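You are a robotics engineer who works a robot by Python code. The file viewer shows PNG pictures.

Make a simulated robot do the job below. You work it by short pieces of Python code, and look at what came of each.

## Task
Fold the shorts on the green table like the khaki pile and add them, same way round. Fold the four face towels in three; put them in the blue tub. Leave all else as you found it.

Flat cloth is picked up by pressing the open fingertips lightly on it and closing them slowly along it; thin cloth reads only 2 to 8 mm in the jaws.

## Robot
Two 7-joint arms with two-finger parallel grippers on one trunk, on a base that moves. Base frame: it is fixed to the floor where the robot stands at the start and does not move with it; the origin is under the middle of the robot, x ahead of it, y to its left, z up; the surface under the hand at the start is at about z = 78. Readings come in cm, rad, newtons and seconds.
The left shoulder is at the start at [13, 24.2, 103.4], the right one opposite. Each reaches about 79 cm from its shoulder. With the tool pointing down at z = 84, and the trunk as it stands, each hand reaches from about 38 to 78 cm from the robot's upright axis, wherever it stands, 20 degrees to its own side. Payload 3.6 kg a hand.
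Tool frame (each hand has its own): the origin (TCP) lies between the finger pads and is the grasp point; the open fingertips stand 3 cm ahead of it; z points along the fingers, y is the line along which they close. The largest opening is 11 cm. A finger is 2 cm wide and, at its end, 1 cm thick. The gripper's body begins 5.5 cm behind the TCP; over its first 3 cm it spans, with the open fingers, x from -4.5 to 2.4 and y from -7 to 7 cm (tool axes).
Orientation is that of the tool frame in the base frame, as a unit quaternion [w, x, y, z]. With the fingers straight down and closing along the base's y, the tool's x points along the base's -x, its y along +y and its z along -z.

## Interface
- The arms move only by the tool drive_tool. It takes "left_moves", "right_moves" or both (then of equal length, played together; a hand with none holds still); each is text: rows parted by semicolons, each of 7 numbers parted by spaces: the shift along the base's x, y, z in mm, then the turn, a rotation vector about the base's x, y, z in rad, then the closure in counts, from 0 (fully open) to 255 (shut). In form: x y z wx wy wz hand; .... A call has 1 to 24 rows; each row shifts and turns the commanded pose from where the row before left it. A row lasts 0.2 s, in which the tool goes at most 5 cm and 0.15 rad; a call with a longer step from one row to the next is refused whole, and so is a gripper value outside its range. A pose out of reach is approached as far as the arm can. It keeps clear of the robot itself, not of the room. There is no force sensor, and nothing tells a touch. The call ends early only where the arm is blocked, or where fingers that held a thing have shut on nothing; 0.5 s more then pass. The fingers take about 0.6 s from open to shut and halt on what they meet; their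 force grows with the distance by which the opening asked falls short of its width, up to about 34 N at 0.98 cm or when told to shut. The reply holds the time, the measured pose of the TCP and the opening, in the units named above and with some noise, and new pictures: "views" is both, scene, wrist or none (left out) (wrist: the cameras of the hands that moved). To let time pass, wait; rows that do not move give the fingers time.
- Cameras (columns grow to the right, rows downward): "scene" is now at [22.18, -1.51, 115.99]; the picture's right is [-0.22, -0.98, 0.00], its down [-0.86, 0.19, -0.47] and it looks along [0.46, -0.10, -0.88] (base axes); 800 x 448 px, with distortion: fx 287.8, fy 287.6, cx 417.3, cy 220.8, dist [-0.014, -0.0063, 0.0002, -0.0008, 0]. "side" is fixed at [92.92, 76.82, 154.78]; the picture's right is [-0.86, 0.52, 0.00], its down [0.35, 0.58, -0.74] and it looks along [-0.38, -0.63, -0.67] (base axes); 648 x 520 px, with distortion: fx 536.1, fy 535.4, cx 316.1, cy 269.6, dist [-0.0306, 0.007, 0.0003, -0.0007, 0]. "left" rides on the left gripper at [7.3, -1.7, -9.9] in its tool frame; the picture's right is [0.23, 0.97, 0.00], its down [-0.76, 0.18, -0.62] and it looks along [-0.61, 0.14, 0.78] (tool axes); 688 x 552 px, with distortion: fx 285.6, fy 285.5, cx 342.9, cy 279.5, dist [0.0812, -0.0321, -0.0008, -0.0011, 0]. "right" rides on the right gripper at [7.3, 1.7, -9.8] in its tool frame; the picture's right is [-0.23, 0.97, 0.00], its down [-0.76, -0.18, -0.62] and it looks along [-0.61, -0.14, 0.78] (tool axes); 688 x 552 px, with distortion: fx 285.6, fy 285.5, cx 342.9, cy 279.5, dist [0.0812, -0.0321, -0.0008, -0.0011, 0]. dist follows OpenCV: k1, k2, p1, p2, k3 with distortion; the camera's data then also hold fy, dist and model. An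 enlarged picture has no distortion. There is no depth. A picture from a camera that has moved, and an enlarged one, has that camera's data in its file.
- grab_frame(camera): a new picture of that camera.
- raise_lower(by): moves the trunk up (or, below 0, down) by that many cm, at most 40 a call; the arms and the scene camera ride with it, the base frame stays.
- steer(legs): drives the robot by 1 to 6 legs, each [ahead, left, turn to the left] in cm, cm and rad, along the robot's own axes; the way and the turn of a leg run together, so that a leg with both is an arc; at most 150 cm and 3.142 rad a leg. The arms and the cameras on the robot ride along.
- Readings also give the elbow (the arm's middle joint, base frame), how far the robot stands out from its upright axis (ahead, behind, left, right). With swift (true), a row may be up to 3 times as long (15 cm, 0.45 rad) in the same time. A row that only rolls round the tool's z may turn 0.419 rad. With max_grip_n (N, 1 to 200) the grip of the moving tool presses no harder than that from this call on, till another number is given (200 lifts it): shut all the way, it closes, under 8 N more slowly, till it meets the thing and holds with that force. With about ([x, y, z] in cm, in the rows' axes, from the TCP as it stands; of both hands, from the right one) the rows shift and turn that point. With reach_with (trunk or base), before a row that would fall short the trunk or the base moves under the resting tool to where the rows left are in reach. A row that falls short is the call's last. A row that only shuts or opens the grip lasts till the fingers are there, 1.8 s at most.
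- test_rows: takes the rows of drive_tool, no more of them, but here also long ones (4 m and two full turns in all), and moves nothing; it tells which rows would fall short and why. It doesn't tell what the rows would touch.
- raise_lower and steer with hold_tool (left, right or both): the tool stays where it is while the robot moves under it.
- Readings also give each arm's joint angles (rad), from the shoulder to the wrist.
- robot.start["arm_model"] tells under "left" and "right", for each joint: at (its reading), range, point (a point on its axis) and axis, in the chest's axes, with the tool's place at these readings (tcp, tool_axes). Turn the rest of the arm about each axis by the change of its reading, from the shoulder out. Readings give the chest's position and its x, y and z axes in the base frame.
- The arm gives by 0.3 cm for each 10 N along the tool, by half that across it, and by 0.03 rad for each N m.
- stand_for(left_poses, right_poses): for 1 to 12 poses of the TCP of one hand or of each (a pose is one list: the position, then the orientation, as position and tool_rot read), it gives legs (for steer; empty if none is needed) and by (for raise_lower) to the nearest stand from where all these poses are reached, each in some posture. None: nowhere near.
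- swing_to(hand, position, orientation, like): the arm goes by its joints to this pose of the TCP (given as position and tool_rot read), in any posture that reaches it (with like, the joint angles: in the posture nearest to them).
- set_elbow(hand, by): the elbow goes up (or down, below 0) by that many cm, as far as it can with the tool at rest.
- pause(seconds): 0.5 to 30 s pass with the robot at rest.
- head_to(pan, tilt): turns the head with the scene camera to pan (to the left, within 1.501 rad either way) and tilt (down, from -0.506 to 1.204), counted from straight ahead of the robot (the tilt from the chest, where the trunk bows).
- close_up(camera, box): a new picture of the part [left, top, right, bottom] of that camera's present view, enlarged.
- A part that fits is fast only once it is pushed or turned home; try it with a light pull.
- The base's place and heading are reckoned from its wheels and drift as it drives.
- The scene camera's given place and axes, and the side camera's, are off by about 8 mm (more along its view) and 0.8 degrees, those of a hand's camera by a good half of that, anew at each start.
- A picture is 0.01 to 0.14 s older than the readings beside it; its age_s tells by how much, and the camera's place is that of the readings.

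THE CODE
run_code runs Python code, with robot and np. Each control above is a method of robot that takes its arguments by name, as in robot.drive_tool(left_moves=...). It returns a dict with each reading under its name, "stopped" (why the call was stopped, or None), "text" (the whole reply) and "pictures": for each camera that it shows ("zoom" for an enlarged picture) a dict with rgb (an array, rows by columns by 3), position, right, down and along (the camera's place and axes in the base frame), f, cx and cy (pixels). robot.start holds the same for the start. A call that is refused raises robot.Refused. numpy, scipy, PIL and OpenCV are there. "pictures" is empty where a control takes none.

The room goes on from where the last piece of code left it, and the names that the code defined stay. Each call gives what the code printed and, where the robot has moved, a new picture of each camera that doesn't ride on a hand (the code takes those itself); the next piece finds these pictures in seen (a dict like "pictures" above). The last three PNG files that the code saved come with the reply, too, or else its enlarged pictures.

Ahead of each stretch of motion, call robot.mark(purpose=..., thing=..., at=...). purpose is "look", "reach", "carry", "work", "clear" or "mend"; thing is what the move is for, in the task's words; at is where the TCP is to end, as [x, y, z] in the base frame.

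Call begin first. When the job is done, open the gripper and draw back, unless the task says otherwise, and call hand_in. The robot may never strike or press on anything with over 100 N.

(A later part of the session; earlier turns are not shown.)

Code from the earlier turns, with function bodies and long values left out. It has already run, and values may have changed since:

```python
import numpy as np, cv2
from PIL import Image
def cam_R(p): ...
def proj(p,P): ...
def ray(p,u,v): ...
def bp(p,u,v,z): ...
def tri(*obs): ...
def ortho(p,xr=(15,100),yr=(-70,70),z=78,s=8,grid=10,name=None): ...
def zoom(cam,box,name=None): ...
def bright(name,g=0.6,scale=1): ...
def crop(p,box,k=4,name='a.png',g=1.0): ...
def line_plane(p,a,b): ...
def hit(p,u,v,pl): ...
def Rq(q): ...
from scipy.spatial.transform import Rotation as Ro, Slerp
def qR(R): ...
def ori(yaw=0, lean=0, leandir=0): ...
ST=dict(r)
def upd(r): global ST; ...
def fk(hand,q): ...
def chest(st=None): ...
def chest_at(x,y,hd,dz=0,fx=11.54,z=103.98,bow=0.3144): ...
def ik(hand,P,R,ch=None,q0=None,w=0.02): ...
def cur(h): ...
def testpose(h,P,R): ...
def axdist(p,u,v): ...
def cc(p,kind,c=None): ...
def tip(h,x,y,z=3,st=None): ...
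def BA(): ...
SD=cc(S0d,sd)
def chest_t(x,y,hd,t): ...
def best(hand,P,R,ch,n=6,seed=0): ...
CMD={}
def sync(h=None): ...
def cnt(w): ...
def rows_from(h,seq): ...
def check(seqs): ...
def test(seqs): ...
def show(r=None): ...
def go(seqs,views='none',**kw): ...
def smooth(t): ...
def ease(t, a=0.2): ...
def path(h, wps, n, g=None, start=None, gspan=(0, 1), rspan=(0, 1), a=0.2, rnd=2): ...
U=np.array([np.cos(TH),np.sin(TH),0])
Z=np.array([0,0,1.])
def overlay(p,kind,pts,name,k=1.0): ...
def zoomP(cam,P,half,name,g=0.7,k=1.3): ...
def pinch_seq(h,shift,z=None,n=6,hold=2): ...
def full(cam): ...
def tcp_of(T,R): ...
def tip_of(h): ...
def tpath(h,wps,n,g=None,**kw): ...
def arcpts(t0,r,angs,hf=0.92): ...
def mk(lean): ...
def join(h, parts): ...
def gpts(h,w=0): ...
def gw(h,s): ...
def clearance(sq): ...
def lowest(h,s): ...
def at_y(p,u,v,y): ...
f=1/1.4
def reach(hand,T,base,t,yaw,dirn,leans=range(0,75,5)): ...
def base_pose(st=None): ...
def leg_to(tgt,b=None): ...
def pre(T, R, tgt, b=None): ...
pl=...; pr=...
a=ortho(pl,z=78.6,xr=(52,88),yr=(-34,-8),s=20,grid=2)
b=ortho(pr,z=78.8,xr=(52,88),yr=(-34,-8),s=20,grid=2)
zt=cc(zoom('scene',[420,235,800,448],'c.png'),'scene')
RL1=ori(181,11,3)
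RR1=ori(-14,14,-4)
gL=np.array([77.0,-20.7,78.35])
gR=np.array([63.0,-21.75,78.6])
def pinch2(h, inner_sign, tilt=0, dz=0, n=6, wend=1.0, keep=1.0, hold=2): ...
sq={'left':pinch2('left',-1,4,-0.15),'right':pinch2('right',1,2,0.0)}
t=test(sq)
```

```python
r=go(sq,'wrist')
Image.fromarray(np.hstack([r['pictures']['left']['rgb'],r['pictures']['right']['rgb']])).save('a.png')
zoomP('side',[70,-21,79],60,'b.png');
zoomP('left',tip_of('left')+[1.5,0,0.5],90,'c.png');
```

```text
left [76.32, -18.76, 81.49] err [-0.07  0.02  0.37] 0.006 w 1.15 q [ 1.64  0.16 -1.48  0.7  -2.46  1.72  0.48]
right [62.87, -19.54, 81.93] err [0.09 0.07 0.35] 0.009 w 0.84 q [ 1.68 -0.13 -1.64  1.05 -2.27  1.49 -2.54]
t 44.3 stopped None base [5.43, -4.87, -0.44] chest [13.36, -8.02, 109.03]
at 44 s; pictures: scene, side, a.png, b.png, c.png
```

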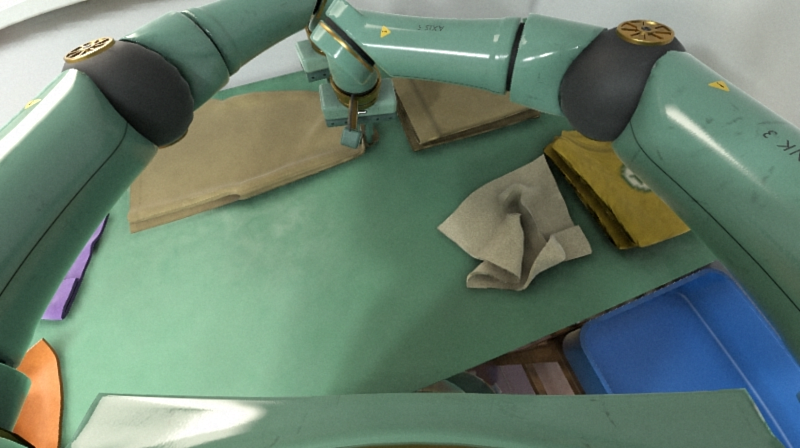

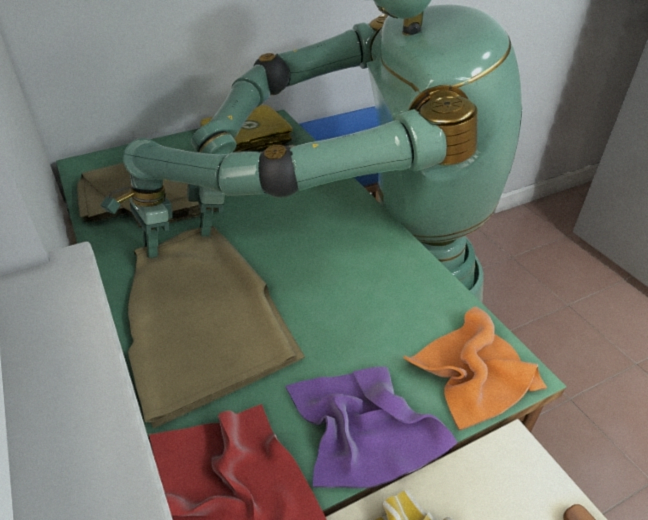

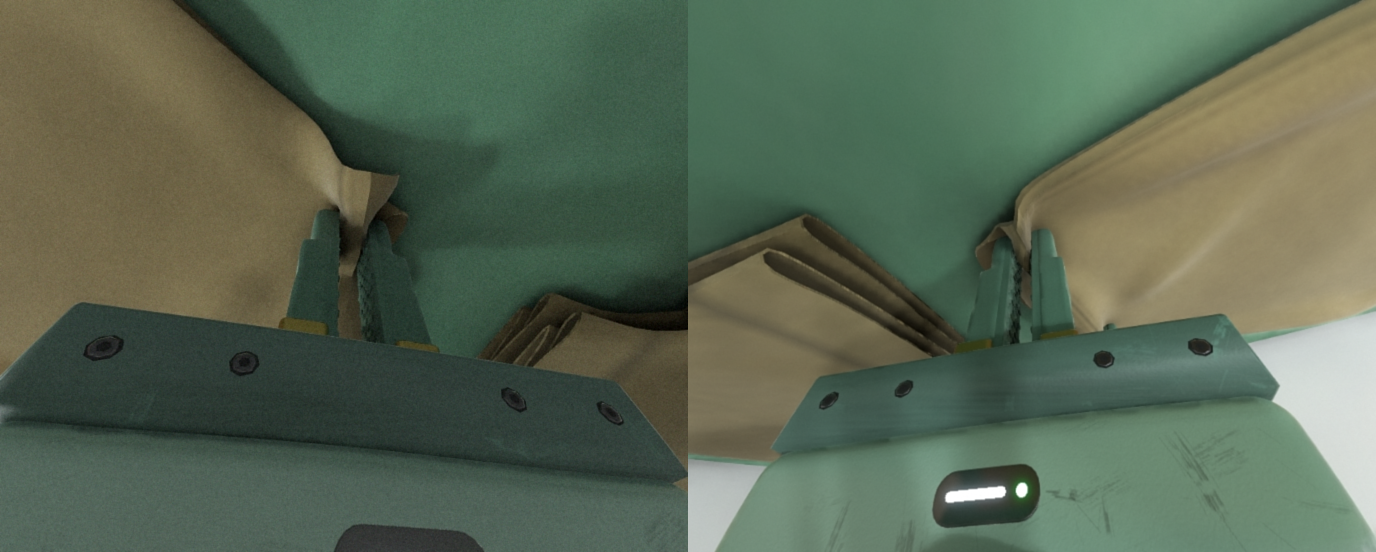

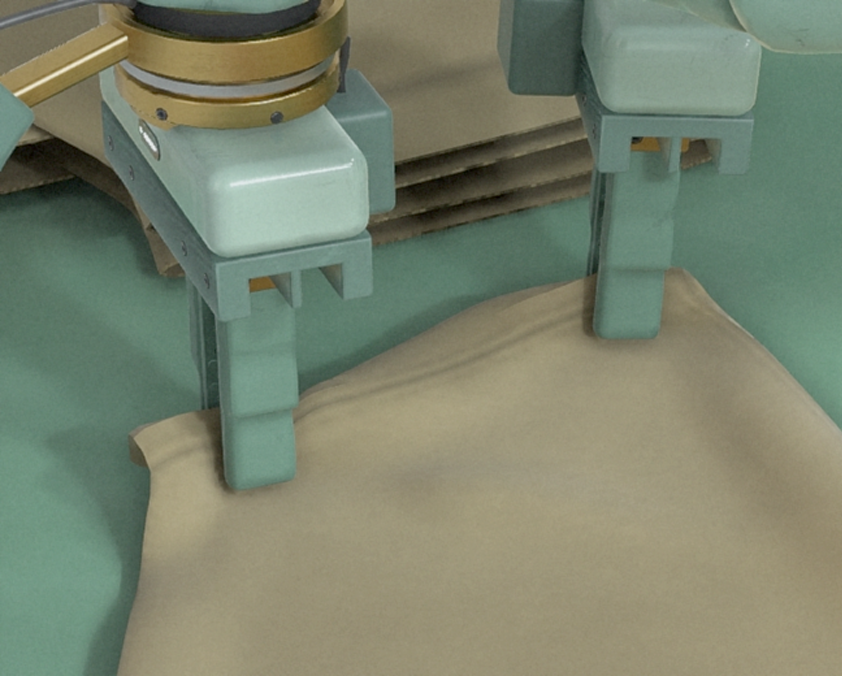

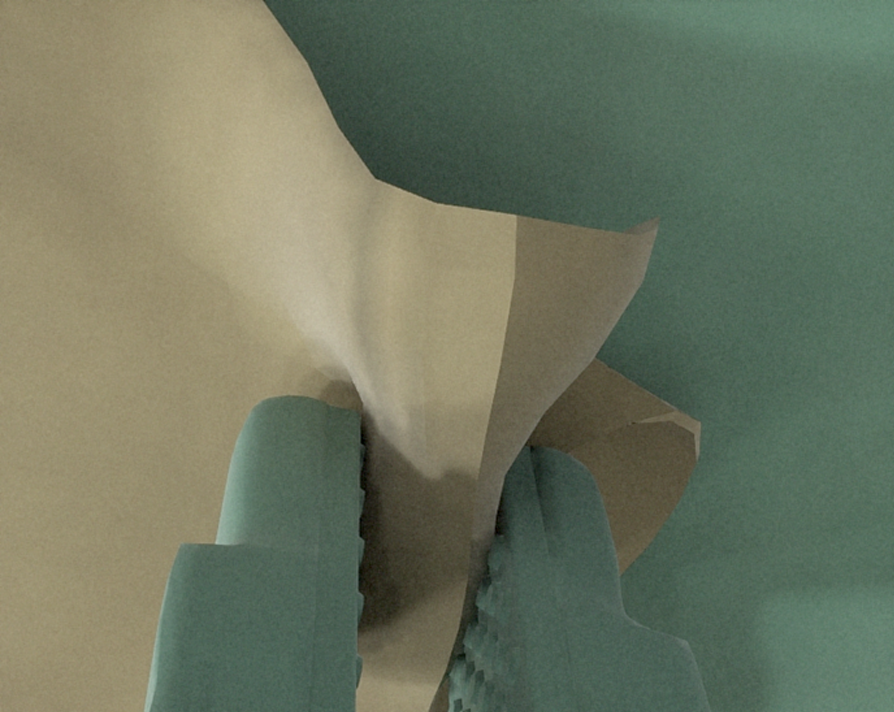

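```python
tl=tip_of('left'); tr=tip_of('right'); print(tl,tr)
sq={'left':tpath('left',[(tl+[0,0.6,3.5],None),(tl+[-0.3,4,11],None),([76.3,-8.7,95.3],ori(181,16,45))],9),
    'right':tpath('right',[(tr+[0,0.6,3.5],None),(tr+[-0.4,4,11],None),([62.6,-9.3,95.8],ori(-10,18,40))],9)}
print(clearance(sq)); t=test(sq); print(t)
if 'every' in t:
    robot.mark(purpose="work", thing="shorts", at=list(sq['left'][-1][0]))
    r=go(sq,'wrist')
    Image.fromarray(np.hstack([r['pictures']['left']['rgb'],r['pictures']['right']['rgb']])).save('a.png')
    zoomP('side',[70,-5,88],90,'b.png'); zoomP('scene',[68,-5,86],120,'c.png')
```

```text
[ 76.96107439 -18.54894964  78.17944779] [ 63.53299267 -19.56501722  78.67709937]
[4.4, 4.4, 4.4, 4.4, 4.4, 4.4, 4.5, 4.5, 4.5]
every row is in reach
left [75.75, -9.25, 98.14] err [ 0.03  0.03 -0.04] 0.006 w 1.12 q [ 2.01  0.47 -1.66  1.12 -2.43  2.14  0.34]
right [61.92, -9.91, 98.59] err [ 0.03 -0.01 -0.06] 0.006 w 0.77 q [ 1.95 -0.28 -1.44  0.97 -2.08  1.69 -2.65]
t 47.2 stopped None base [5.43, -4.87, -0.44] chest [13.51, -8.1, 109.02]
at 47 s; pictures: scene, side, a.png, b.png, c.png
```

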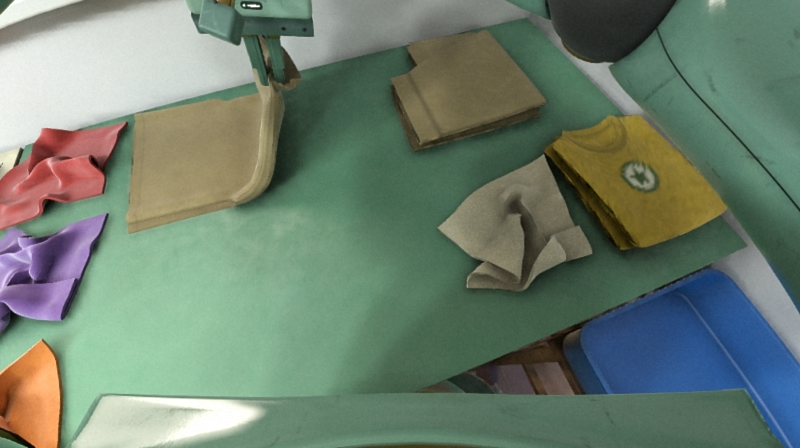

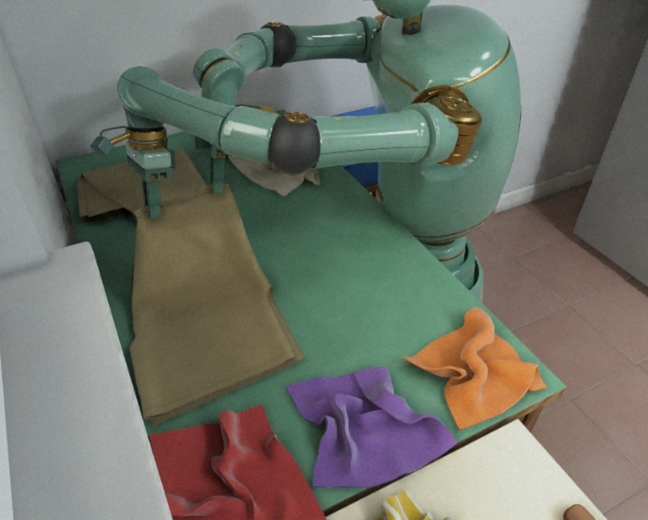

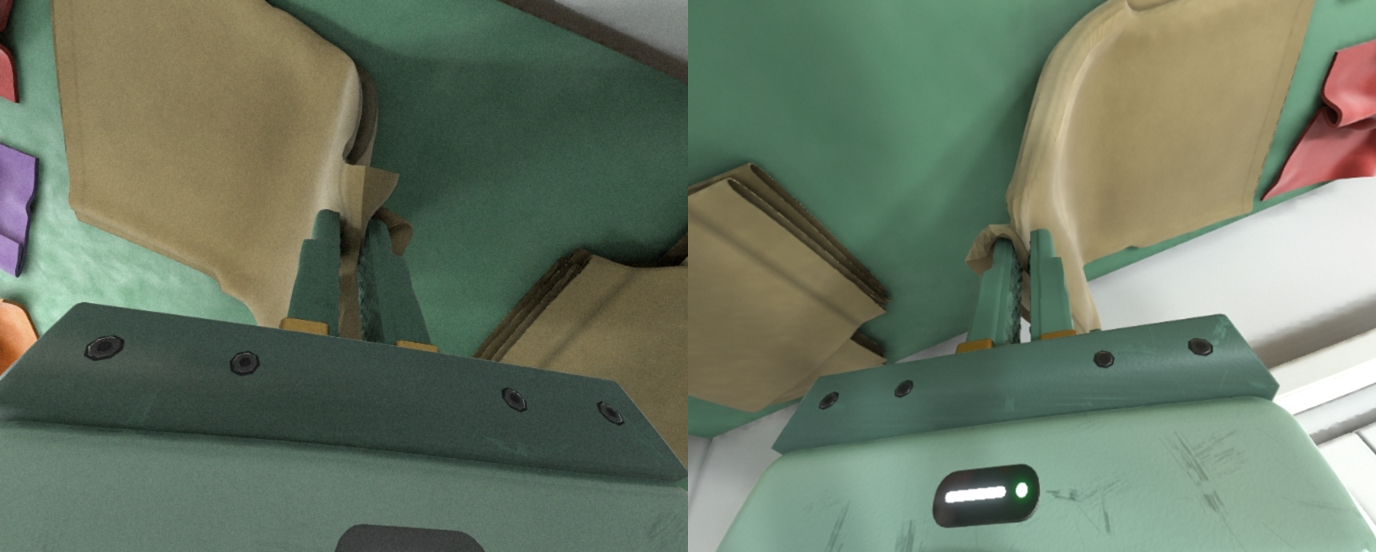

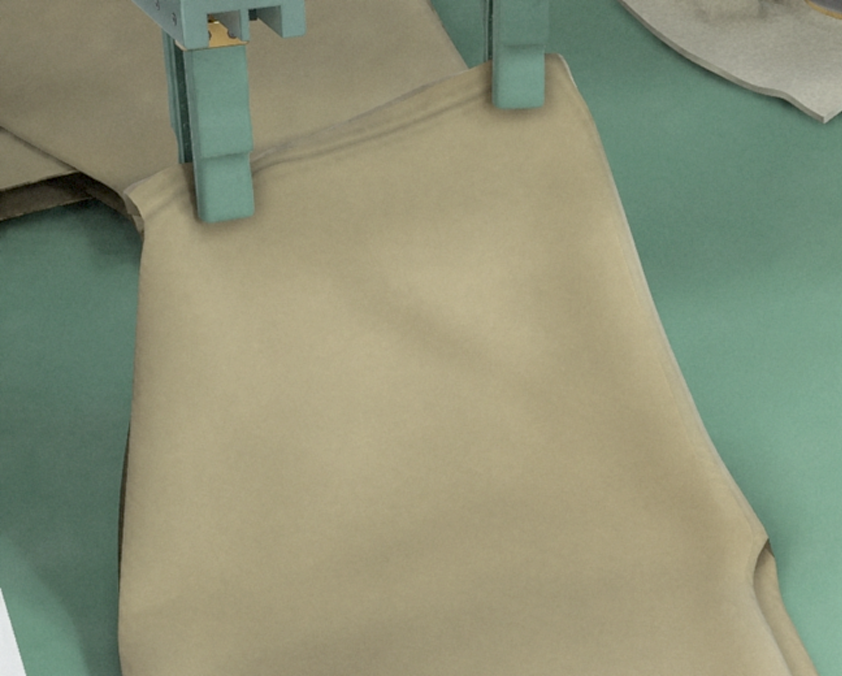

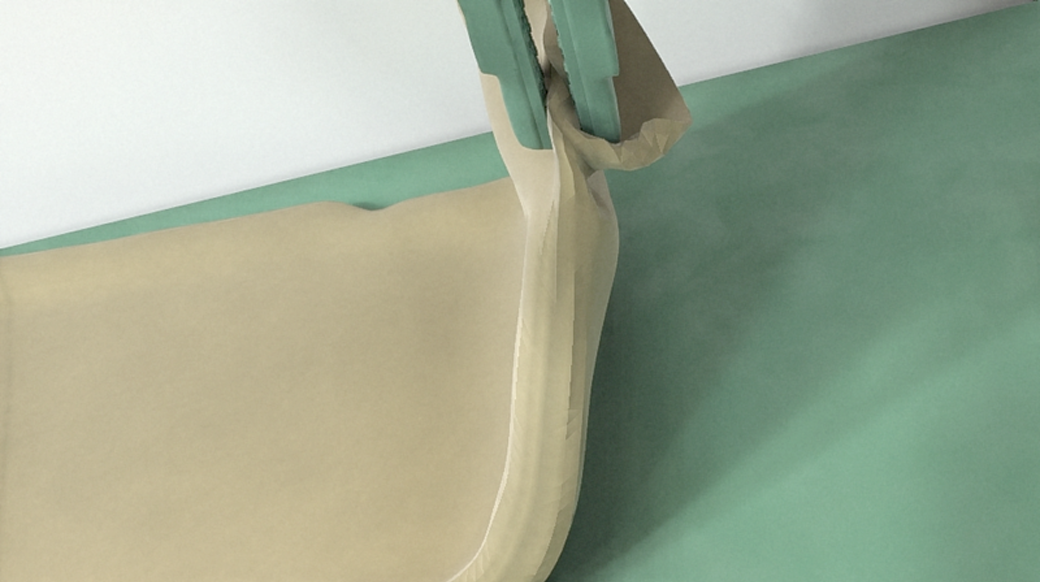

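```python
prs=cc(r['pictures']['right'],'right')
def at_wall(p,u,v,off=0):
    d=ray(p,u,v); n=U; o=np.array([94.2-off,23,0]); return p['position']+d*((o-p['position'])@n)/(d@n)
pls=line_plane(SD,(92,245),(166,520))
print('sill', at_wall(prs,600,308), hit(prs,600,308,pls), hit(prs,620,350,pls))
Image.fromarray(cv2.resize(prs['rgb'][200:480,400:688],None,fx=3,fy=3)).save('a.png')
b=base_pose(); B2=(b[0]+1.4,b[1]+23,b[2]); lg=leg_to(B2); print(lg)
robot.mark(purpose="work", thing="shorts", at=[77.1,13.8,98.1])
r=upd(robot.steer(legs=[lg])); sync(); show(); print(base_pose())
```

```text
sill [93.73104066 15.33258258 93.71558306] [90.45872441 13.44955703 94.7723819 ] [89.90346179 11.19037192 99.61452536]
[-8.50094276820211, 21.41714201409124, 0.0]
left [77.09, 13.93, 98.1] err [0. 0. 0.] 0.0 w 1.12 q [ 2.01  0.47 -1.66  1.13 -2.43  2.14  0.34]
right [63.29, 13.21, 98.63] err [0. 0. 0.] 0.0 w 0.73 q [ 1.94 -0.28 -1.44  0.98 -2.08  1.68 -2.65]
t 49.8 stopped None base [7.04, 19.07, -0.435] chest [14.88, 15.09, 109.01]
[  6.55976174  19.29885202 -25.11207888]
at 50 s; pictures: scene, side, a.png
```

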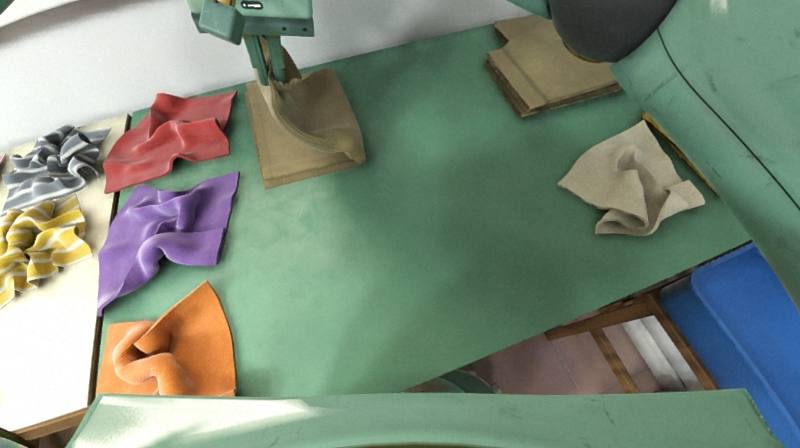

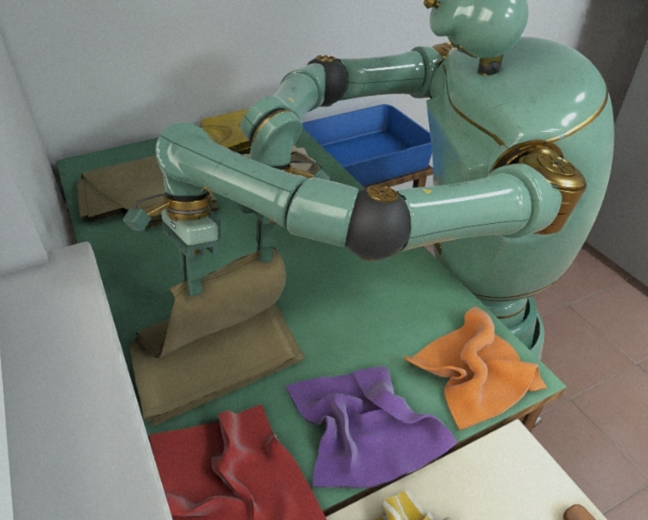

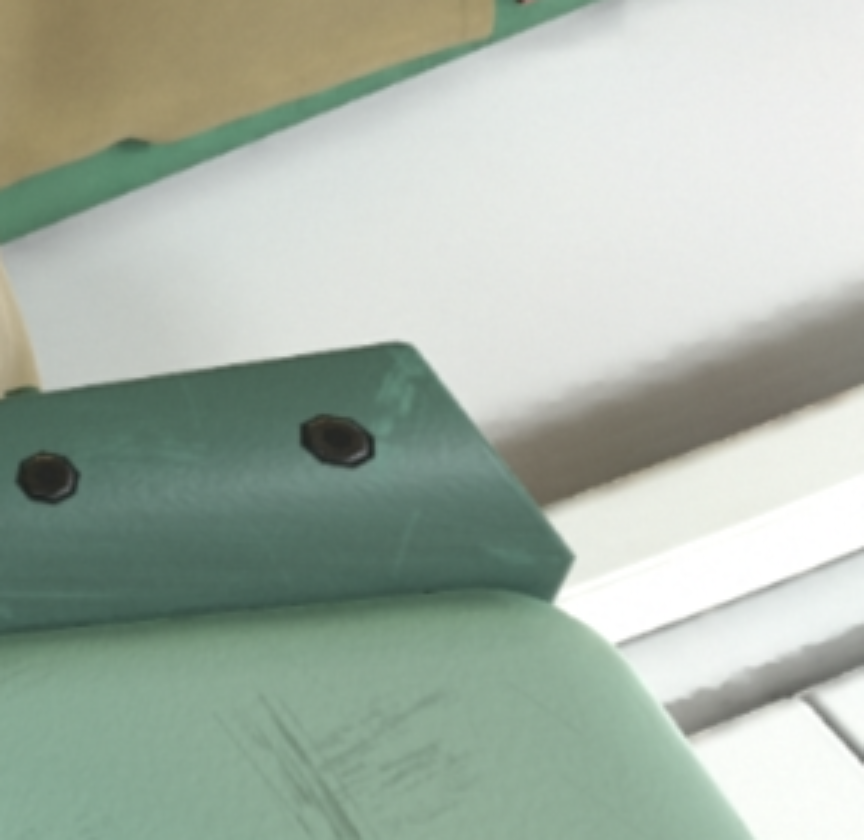

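```python
H4=full('scene')
tl=tip_of('left'); tr=tip_of('right'); print(tl,tr)
EL=np.array([77.0,25.0,80.3]); ER=np.array([63.2,25.2,80.6])
for lr in (14,17,20,24):
    sq={'left':tpath('left',[([77.2,19.5,90.5],None),([77.1,23.6,84.5],None),(EL,ori(181,14,-60))],9),
        'right':tpath('right',[([63.5,19.2,90.8],None),([63.3,23.7,84.8],None),(ER,ori(-6,lr,15))],9)}
    t=test(sq); print(lr,min(clearance(sq)),t)
    if 'every' in t: break
if 'every' in t:
    robot.mark(purpose="work", thing="shorts", at=list(sq['left'][-1][0]))
    r=go(sq,'wrist')
    Image.fromarray(np.hstack([r['pictures']['left']['rgb'],r['pictures']['right']['rgb']])).save('a.png')
    zoomP('side',[74,15,79],120,'b.png'); zoomP('scene',[72,15,79],120,'c.png')
```

```text
[77.66054214 14.50617161 95.21166   ] [64.00080357 13.79133243 95.77398689]
14 4.6 right hand would fall short: row 4, 5, 6, 7, 8, 9 (row 4: joint 2 at its end (1 is at the shoulder); short by 2.7 cm and 0.017 rad; no clear posture reaches the last pose from here; it does with the base 7.1 cm ahead and 7.1 to the left; it does with the tool turned by [0.332, -0.401, 0.052] rad about the base axes; with reach_with the robot looks for a place from which the rows are in reach)
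17 4.7 right hand would fall short: row 4, 5, 6, 7, 8, 9 (row 4: joint 2 at its end (1 is at the shoulder); short by 2.1 cm and 0.017 rad; no clear posture reaches the last pose from here; it does with the base 7.1 cm ahead and 7.1 to the left; it does with the tool turned by [0.506, -0.052, 0.14] rad about the base axes; with reach_with the robot looks for a place from which the rows are in reach)
20 4.7 right hand would fall short: row 4, 5, 6, 7, 8, 9 (row 4: joint 2 at its end (1 is at the shoulder); short by 1.3 cm and 0.017 rad; no clear posture reaches the last pose from here; it does with the base 7.1 cm ahead and 7.1 to the left; it does with the tool turned by [0.489, -0.07, 0.175] rad about the base axes; with reach_with the robot looks for a place from which the rows are in reach)
24 4.8 right hand would fall short: row 5, 6, 7, 8 (row 5: joint 2 at its end (1 is at the shoulder); short by 2.8 cm and 0.017 rad; no clear posture reaches the last pose from here; it does with the base 7.1 cm ahead and 7.1 to the left; it does with the tool turned by [0.471, -0.07, 0.192] rad about the base axes; with reach_with the robot looks for a place from which the rows are in reach)
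at 51 s; pictures: scene, side
```

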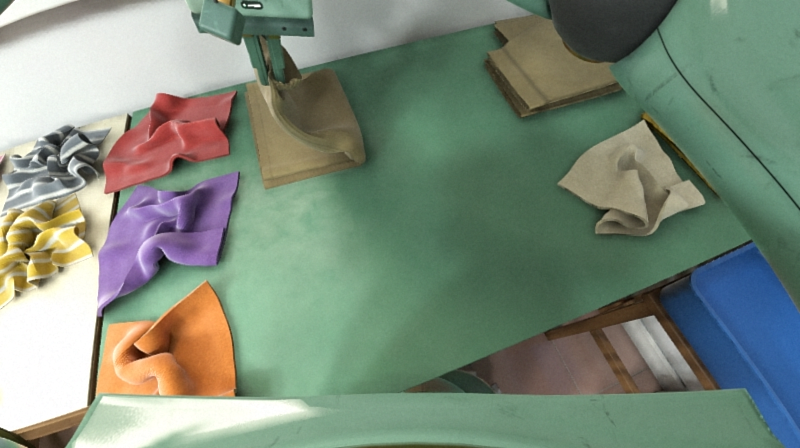

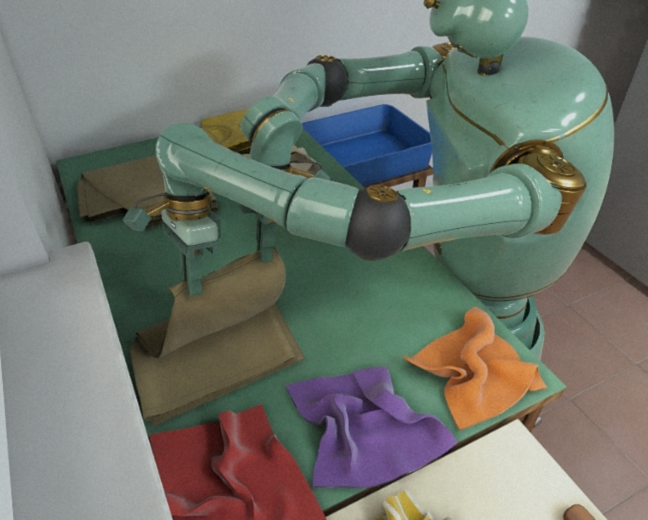

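```python
ok=False
for lr,az in ((24,55),(28,55),(32,55),(36,55),(40,55)):
    sq={'left':tpath('left',[([77.2,19.5,90.5],None),([77.1,23.6,84.5],None),(EL,ori(181,8,-20))],9),
        'right':tpath('right',[([63.5,19.2,90.8],None),([63.3,23.7,84.8],None),(ER+[0,0.2,0.2],ori(-6,lr,az))],9,rspan=(0,.7))}
    t=test(sq); print(lr,min(clearance(sq)),t[:150])
    if 'every' in t: ok=True; break
if ok:
    robot.mark(purpose="work", thing="shorts", at=list(sq['left'][-1][0]))
    r=go(sq,'wrist')
    Image.fromarray(np.hstack([r['pictures']['left']['rgb'],r['pictures']['right']['rgb']])).save('a.png')
    zoomP('side',[74,15,79],120,'b.png'); zoomP('scene',[72,15,79],120,'c.png')
```

```text
24 4.6 right hand would fall short: row 6, 7, 8, 9 (row 6: joint 2 at its end (1 is at the shoulder); short by 1.9 cm and 0.017 rad; no clear posture reaches
28 4.7 right hand would fall short: row 7, 8, 9 (row 7: joint 2 at its end (1 is at the shoulder); short by 0.4 cm and 0.0 rad; the last pose is in reach wit
32 4.8 every row is in reach
left [76.53, 25.08, 83.33] err [-0.08 -0.06  0.06] 0.006 w 0.66 q [ 1.59  0.92 -1.43  1.46 -2.3   1.68  0.49]
right [62.26, 24.04, 83.43] err [-0.03 -0.06  0.09] 0.007 w 0.73 q [ 1.5  -0.41 -1.48  0.95 -2.23  1.19 -2.47]
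t 52.9 stopped None base [7.04, 19.07, -0.435] chest [14.81, 15.03, 109.08]
at 53 s; pictures: scene, side, a.png, b.png, c.png
```

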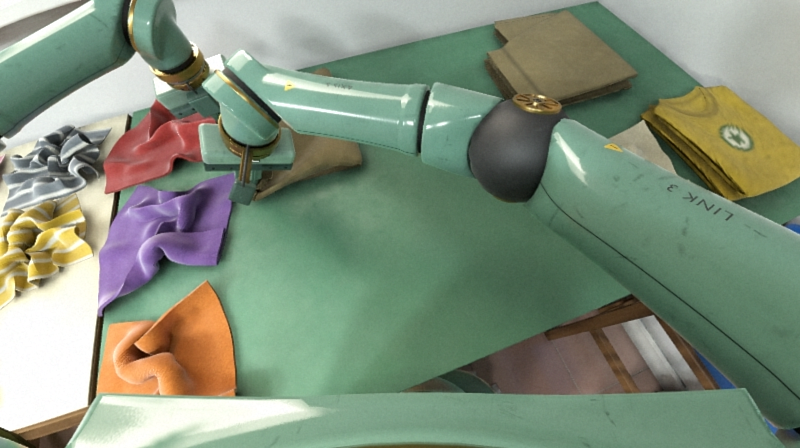

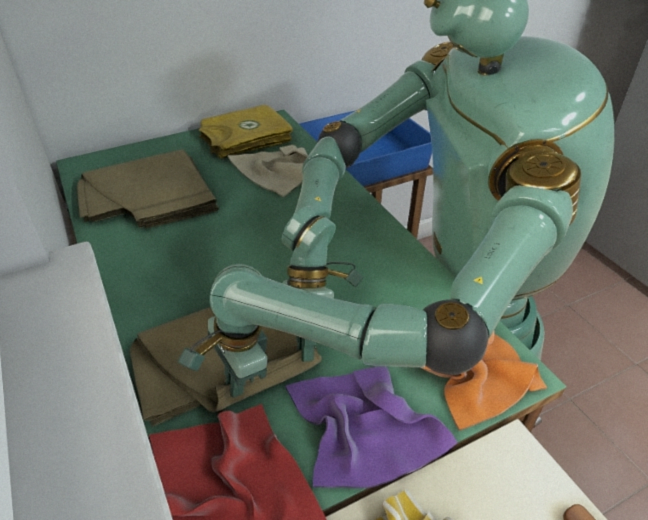

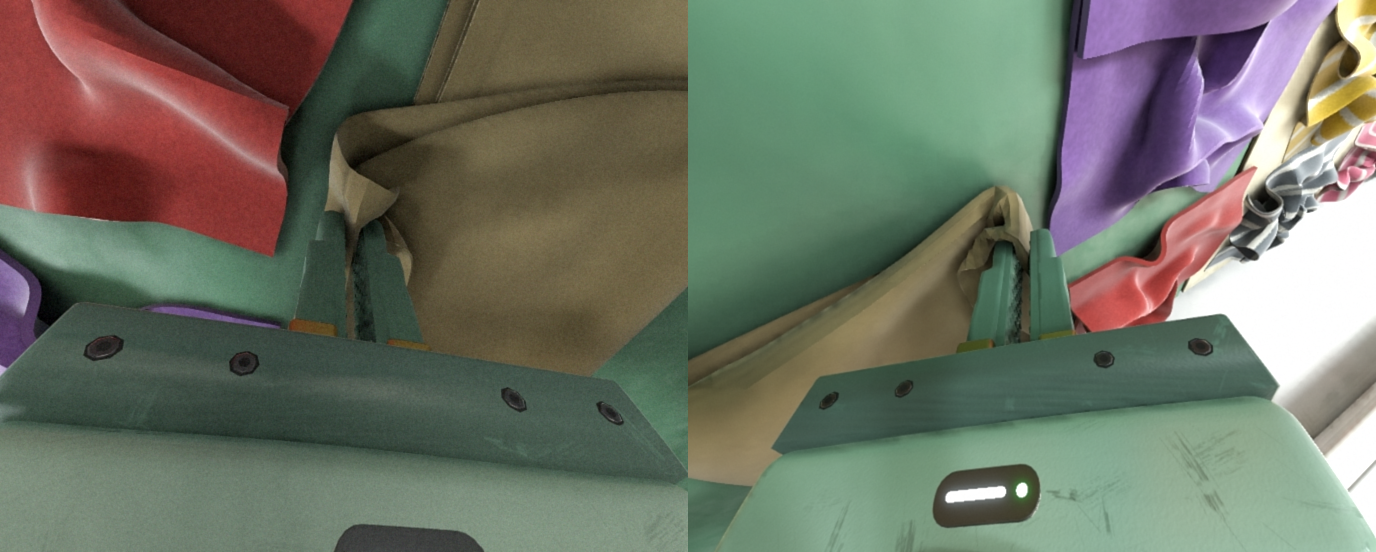

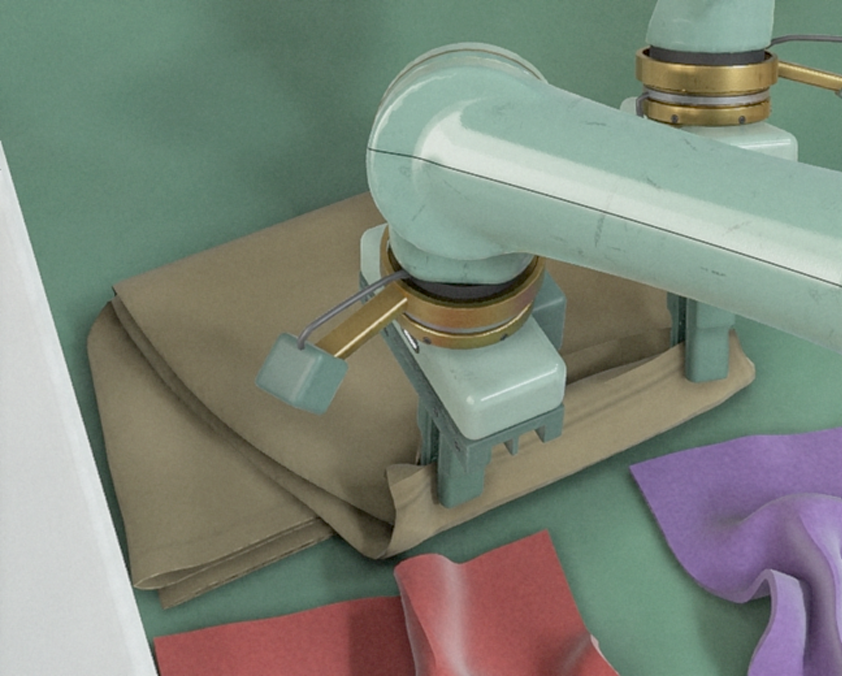

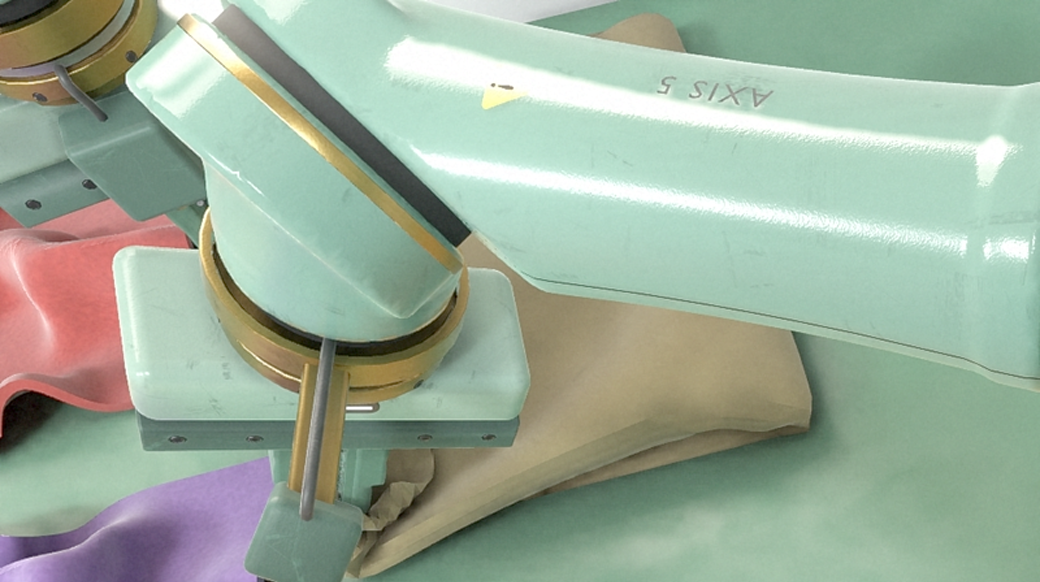

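```python
tl=tip_of('left'); tr=tip_of('right')
RL2=ori(181,18,-10); RR2=ori(-20,8,0)
sq={'left':join('left',[lambda h:tpath(h,[(tl+[0,1.2,0.1],None)],2,cnt(3.2),a=0),
                        lambda h:tpath(h,[(tl+[0,4.0,1.0],None),(tl+[0,4.2,6],None),([79,16,88],None),([81,7,86],RL2)],12,cnt(7),gspan=(.4,1),rspan=(.3,1))]),
    'right':join('right',[lambda h:tpath(h,[(tr+[0,1.0,0.3],ori(-6,36,55))],2,cnt(3.2),a=0),
                        lambda h:tpath(h,[(tr+[0,3.5,1.2],ori(-6,44,58)),(tr+[0,3.4,6],ori(-6,44,58)),([62.5,16,88],ori(-12,28,45)),([62.5,6,86],RR2)],12,cnt(7),gspan=(.4,1))])}
print(clearance(sq)); t=test(sq); print(t)
if 'every' in t:
    robot.mark(purpose="clear", thing="shorts", at=list(sq['left'][-1][0]))
    r=go(sq,'wrist')
    Image.fromarray(np.hstack([r['pictures']['left']['rgb'],r['pictures']['right']['rgb']])).save('a.png')
    zoomP('side',[74,15,79],120,'b.png'); zoomP('scene',[72,15,79],120,'c.png')
```

```text
[6.7, 7.0, 7.2, 7.9, 8.1, 8.5, 8.5, 8.5, 8.4, 8.3, 7.9, 7.2, 5.9, 5.1]
every row is in reach
left [80.1, 7.11, 88.87] err [ 0.01 -0.05  0.02] 0.003 w 6.96 q [ 1.74  0.4  -1.45  1.03 -2.45  1.69  0.58]
right [62.14, 6.06, 88.98] err [0.06 0.06 0.01] 0.006 w 6.96 q [ 1.85 -0.19 -1.64  1.05 -2.12  1.7  -2.5 ]
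t 56.9 stopped None base [7.04, 19.07, -0.435] chest [14.86, 15.02, 109.0]
at 57 s; pictures: scene, side, a.png, b.png, c.png
```

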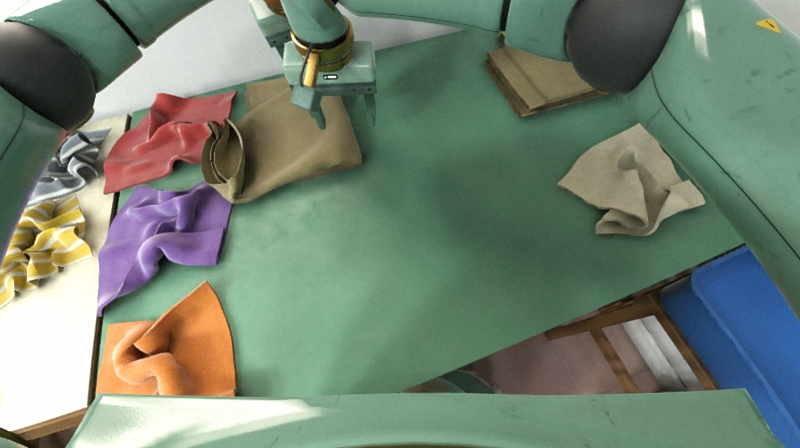

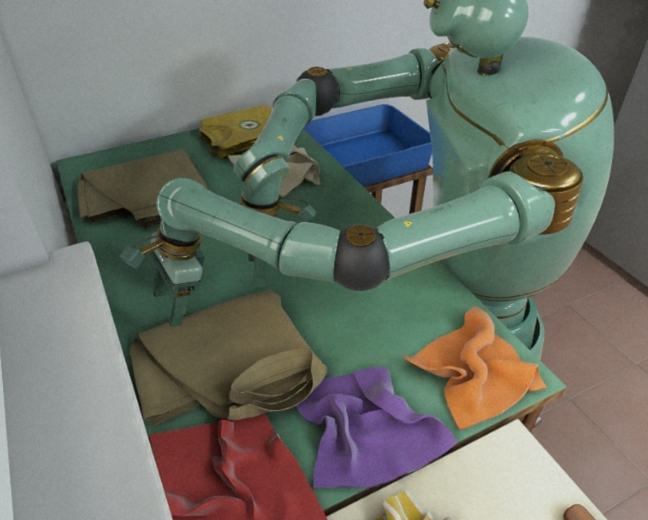

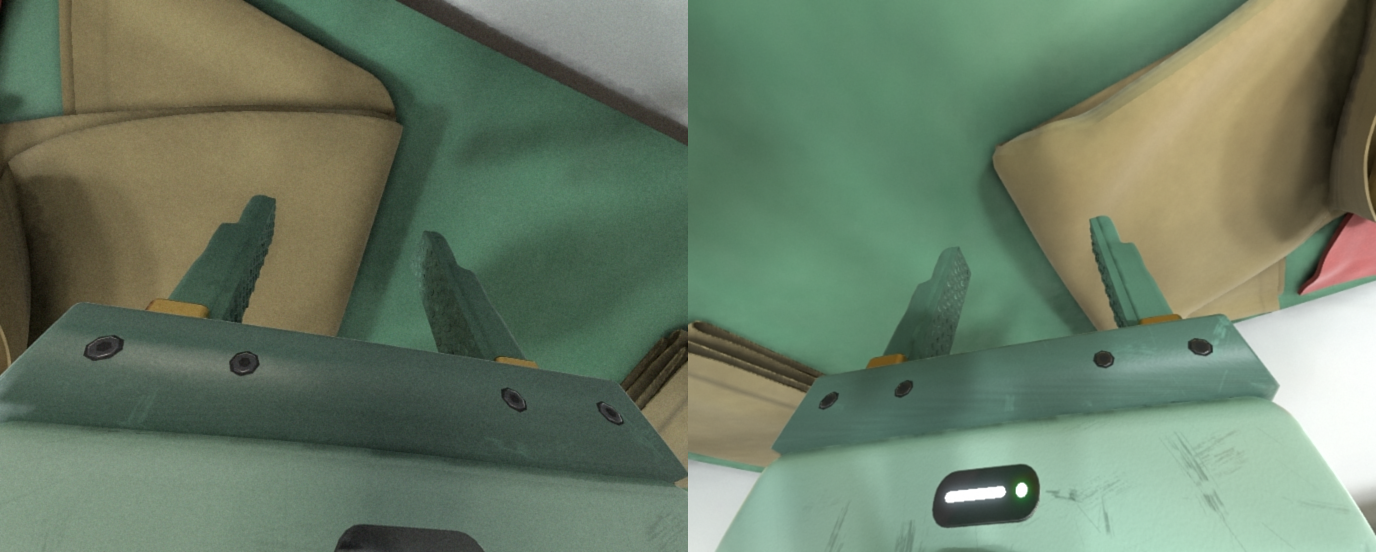

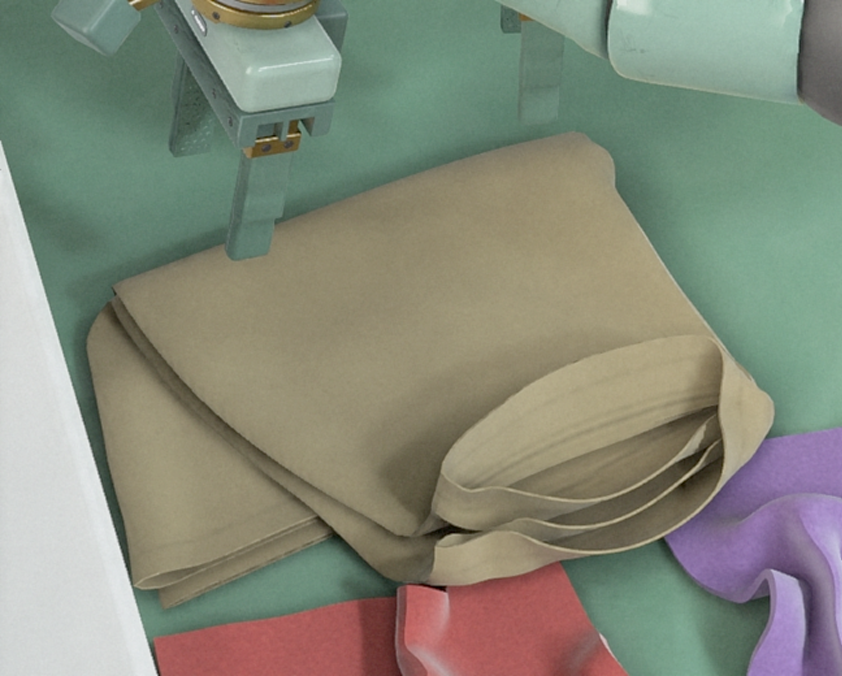

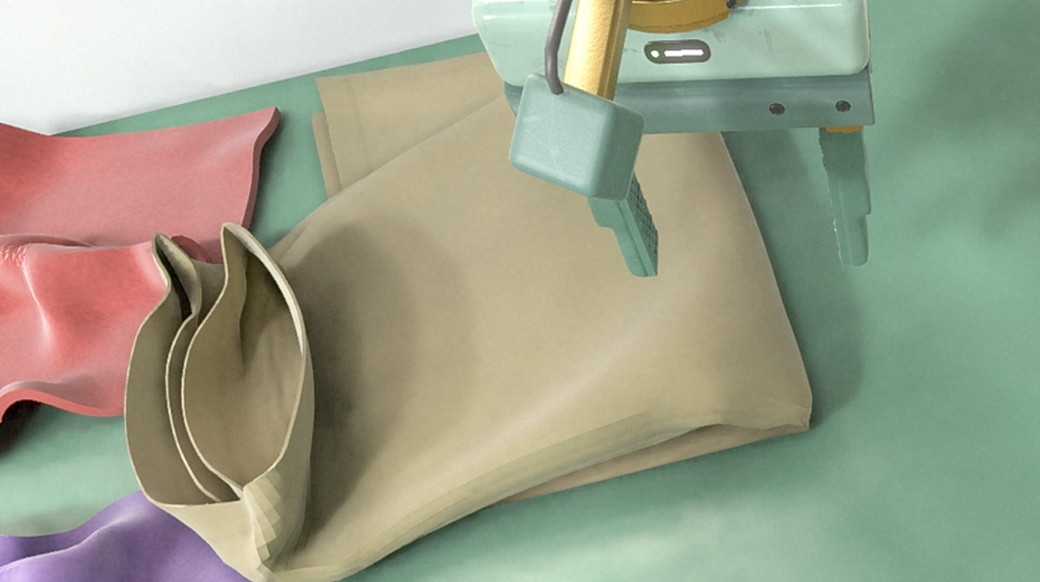

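```python
pl=cc(r['pictures']['left'],'left'); pr=cc(r['pictures']['right'],'right')
zs=zoomP('side',[74,15,79],120,None); zsc=zoomP('scene',[72,15,79],120,None)
g=1/1.3
print('far corner',tri((pl,404,124),(zs,113*g,288*g)))
print('hem far',tri((zsc,316*g,78*g),(zs,133*g,585*g)))
print('near corner',tri((pr,995,157) if False else (pr,307,155),(zsc,811*g,412*g)))
print('near corner low',tri((pr,312,145),(zsc,808*g,431*g)))
a=ortho(pl,z=79.2,xr=(54,94),yr=(-6,26),s=18,grid=2); b=ortho(pr,z=79.2,xr=(54,94),yr=(-6,26),s=18,grid=2)
Image.fromarray(np.hstack([a,b])).save('a.png')
ortho(zs,z=79,xr=(50,100),yr=(-10,40),s=14,grid=5,name='b.png')
# tub and stool from two head positions
for nm,o in dict(rimFL=((zt,437*f,245*f),(H4,692,268)),stool=((zt,345*f,281*f),(H4,645,293))).items(): print(nm,tri(*o))
Image.fromarray(cv2.resize(H4['rgb'][220:400,520:800],None,fx=4,fy=4,interpolation=cv2.INTER_CUBIC)).save('c.png')
```

```text
far corner (array([86.99254088,  3.97327307, 79.9661621 ]), [np.float64(0.12174548684629913), np.float64(0.12174548684631736)])
hem far (array([91.75776164, 21.3140842 , 79.17061801]), [np.float64(0.2379625542188353), np.float64(0.2379625542188264)])
near corner (array([59.86537435,  5.60061169, 79.04357054]), [np.float64(0.06362992178392879), np.float64(0.06362992178393254)])
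near corner low (array([59.90255007,  5.97569819, 77.89331445]), [np.float64(0.07663213813315421), np.float64(0.07663213813315185)])
rimFL (array([ 18.14200412, -37.78971997,  73.30284062]), [np.float64(0.3137500901712353), np.float64(0.31375009017123195)])
stool (array([ 17.44210985, -36.41748808,  61.73508645]), [np.float64(0.05115751933661108), np.float64(0.05115751933660397)])
at 57 s; pictures: a.png, b.png, c.png
```

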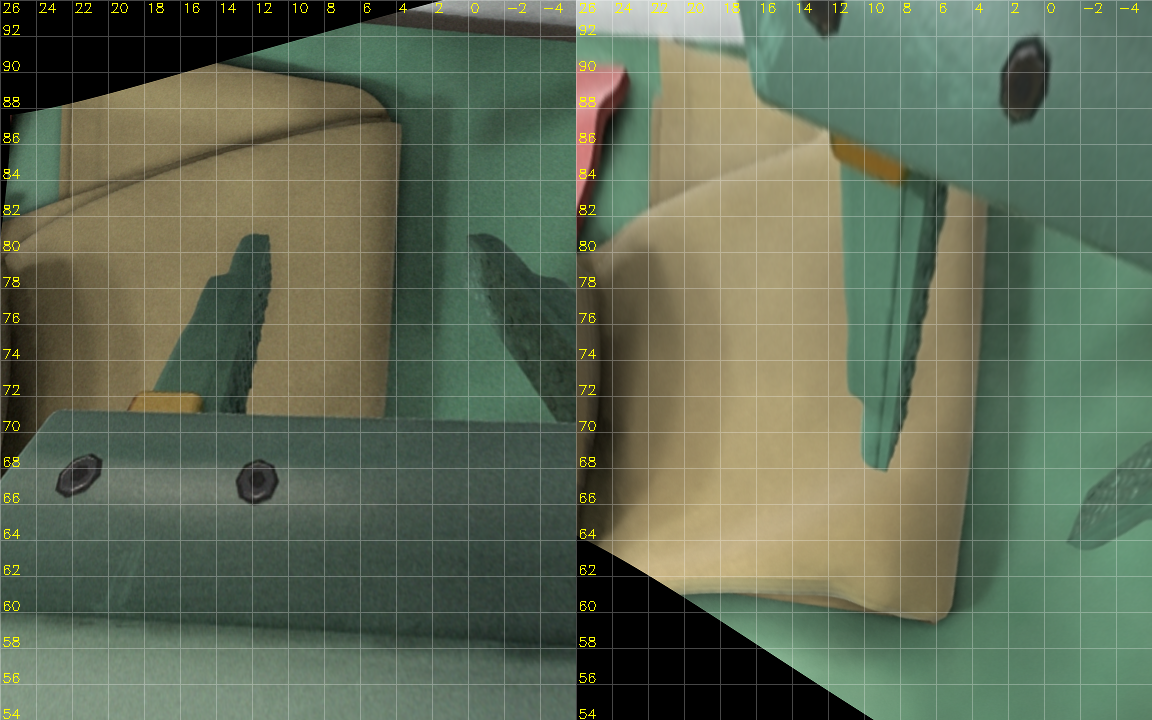

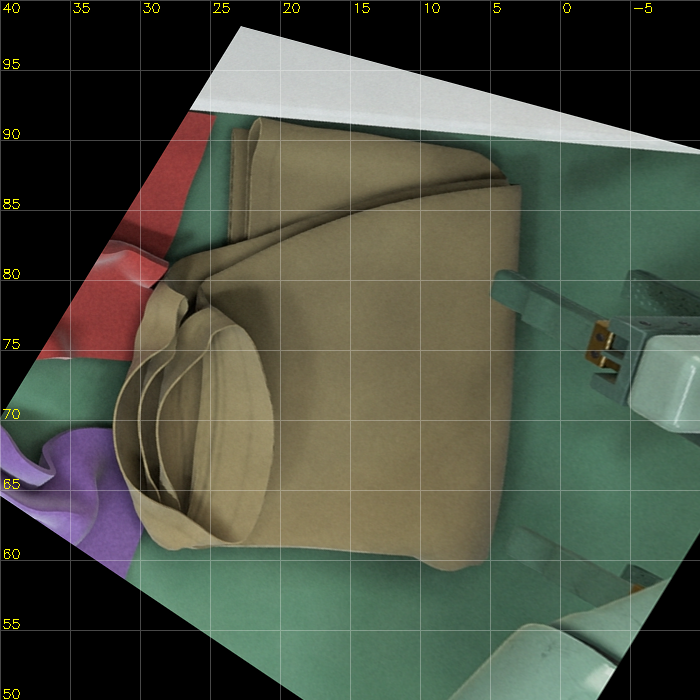

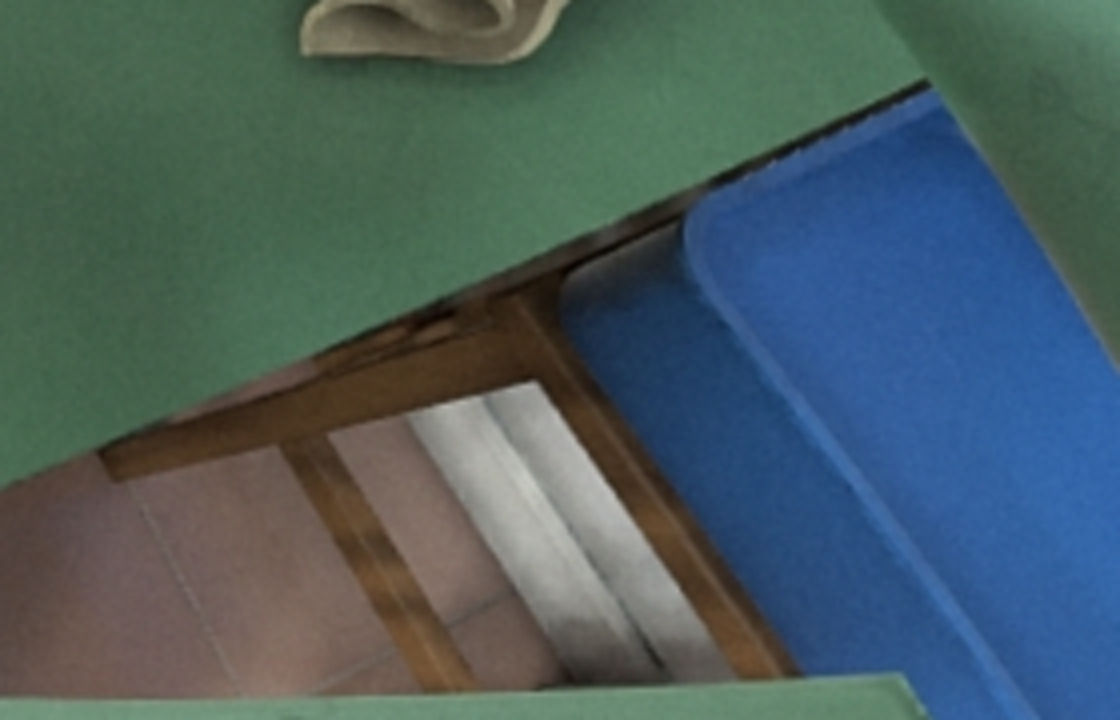

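```python
zb2=cc(zoom('side',[470,280,648,450],'a.png'),'side'); bright('a.png',0.55,1.4)
zb3=cc(zoom('scene',[390,280,750,410],'b.png'),'scene'); bright('b.png',0.55,1.4)
print(ST['stands out'])
print('leg foot', bp(H4,520+103/4,220+455/4,0), bp(H4,520+122/4,220+482/4,0))
for zz in (15,20,25): print(zz,bp(H4,520+300/4,220+450/4,zz),bp(H4,520+440/4,220+685/4,zz))
print(bp(H4,520+515/4,220+297/4,61.7),bp(H4,520+770/4,220+670/4,61.7))
```

```text
[76.0, 32.0, 40.0, 30.0]
leg foot [ 15.21339696 -38.35302366   0.        ] [ 12.39847627 -38.51398969   0.        ]
15 [  9.30154423 -47.76595949  15.        ] [ -9.50188279 -45.99628694  15.        ]
20 [ 10.02670352 -45.02314188  20.        ] [ -7.88589061 -43.33730951  20.        ]
25 [ 10.75186281 -42.28032428  25.        ] [ -6.26989842 -40.67833207  25.        ]
[ 16.95823407 -36.94788654  61.7       ] [ -0.83464177 -35.04325794  61.7       ]
at 57 s; pictures: a.png, b.png
```

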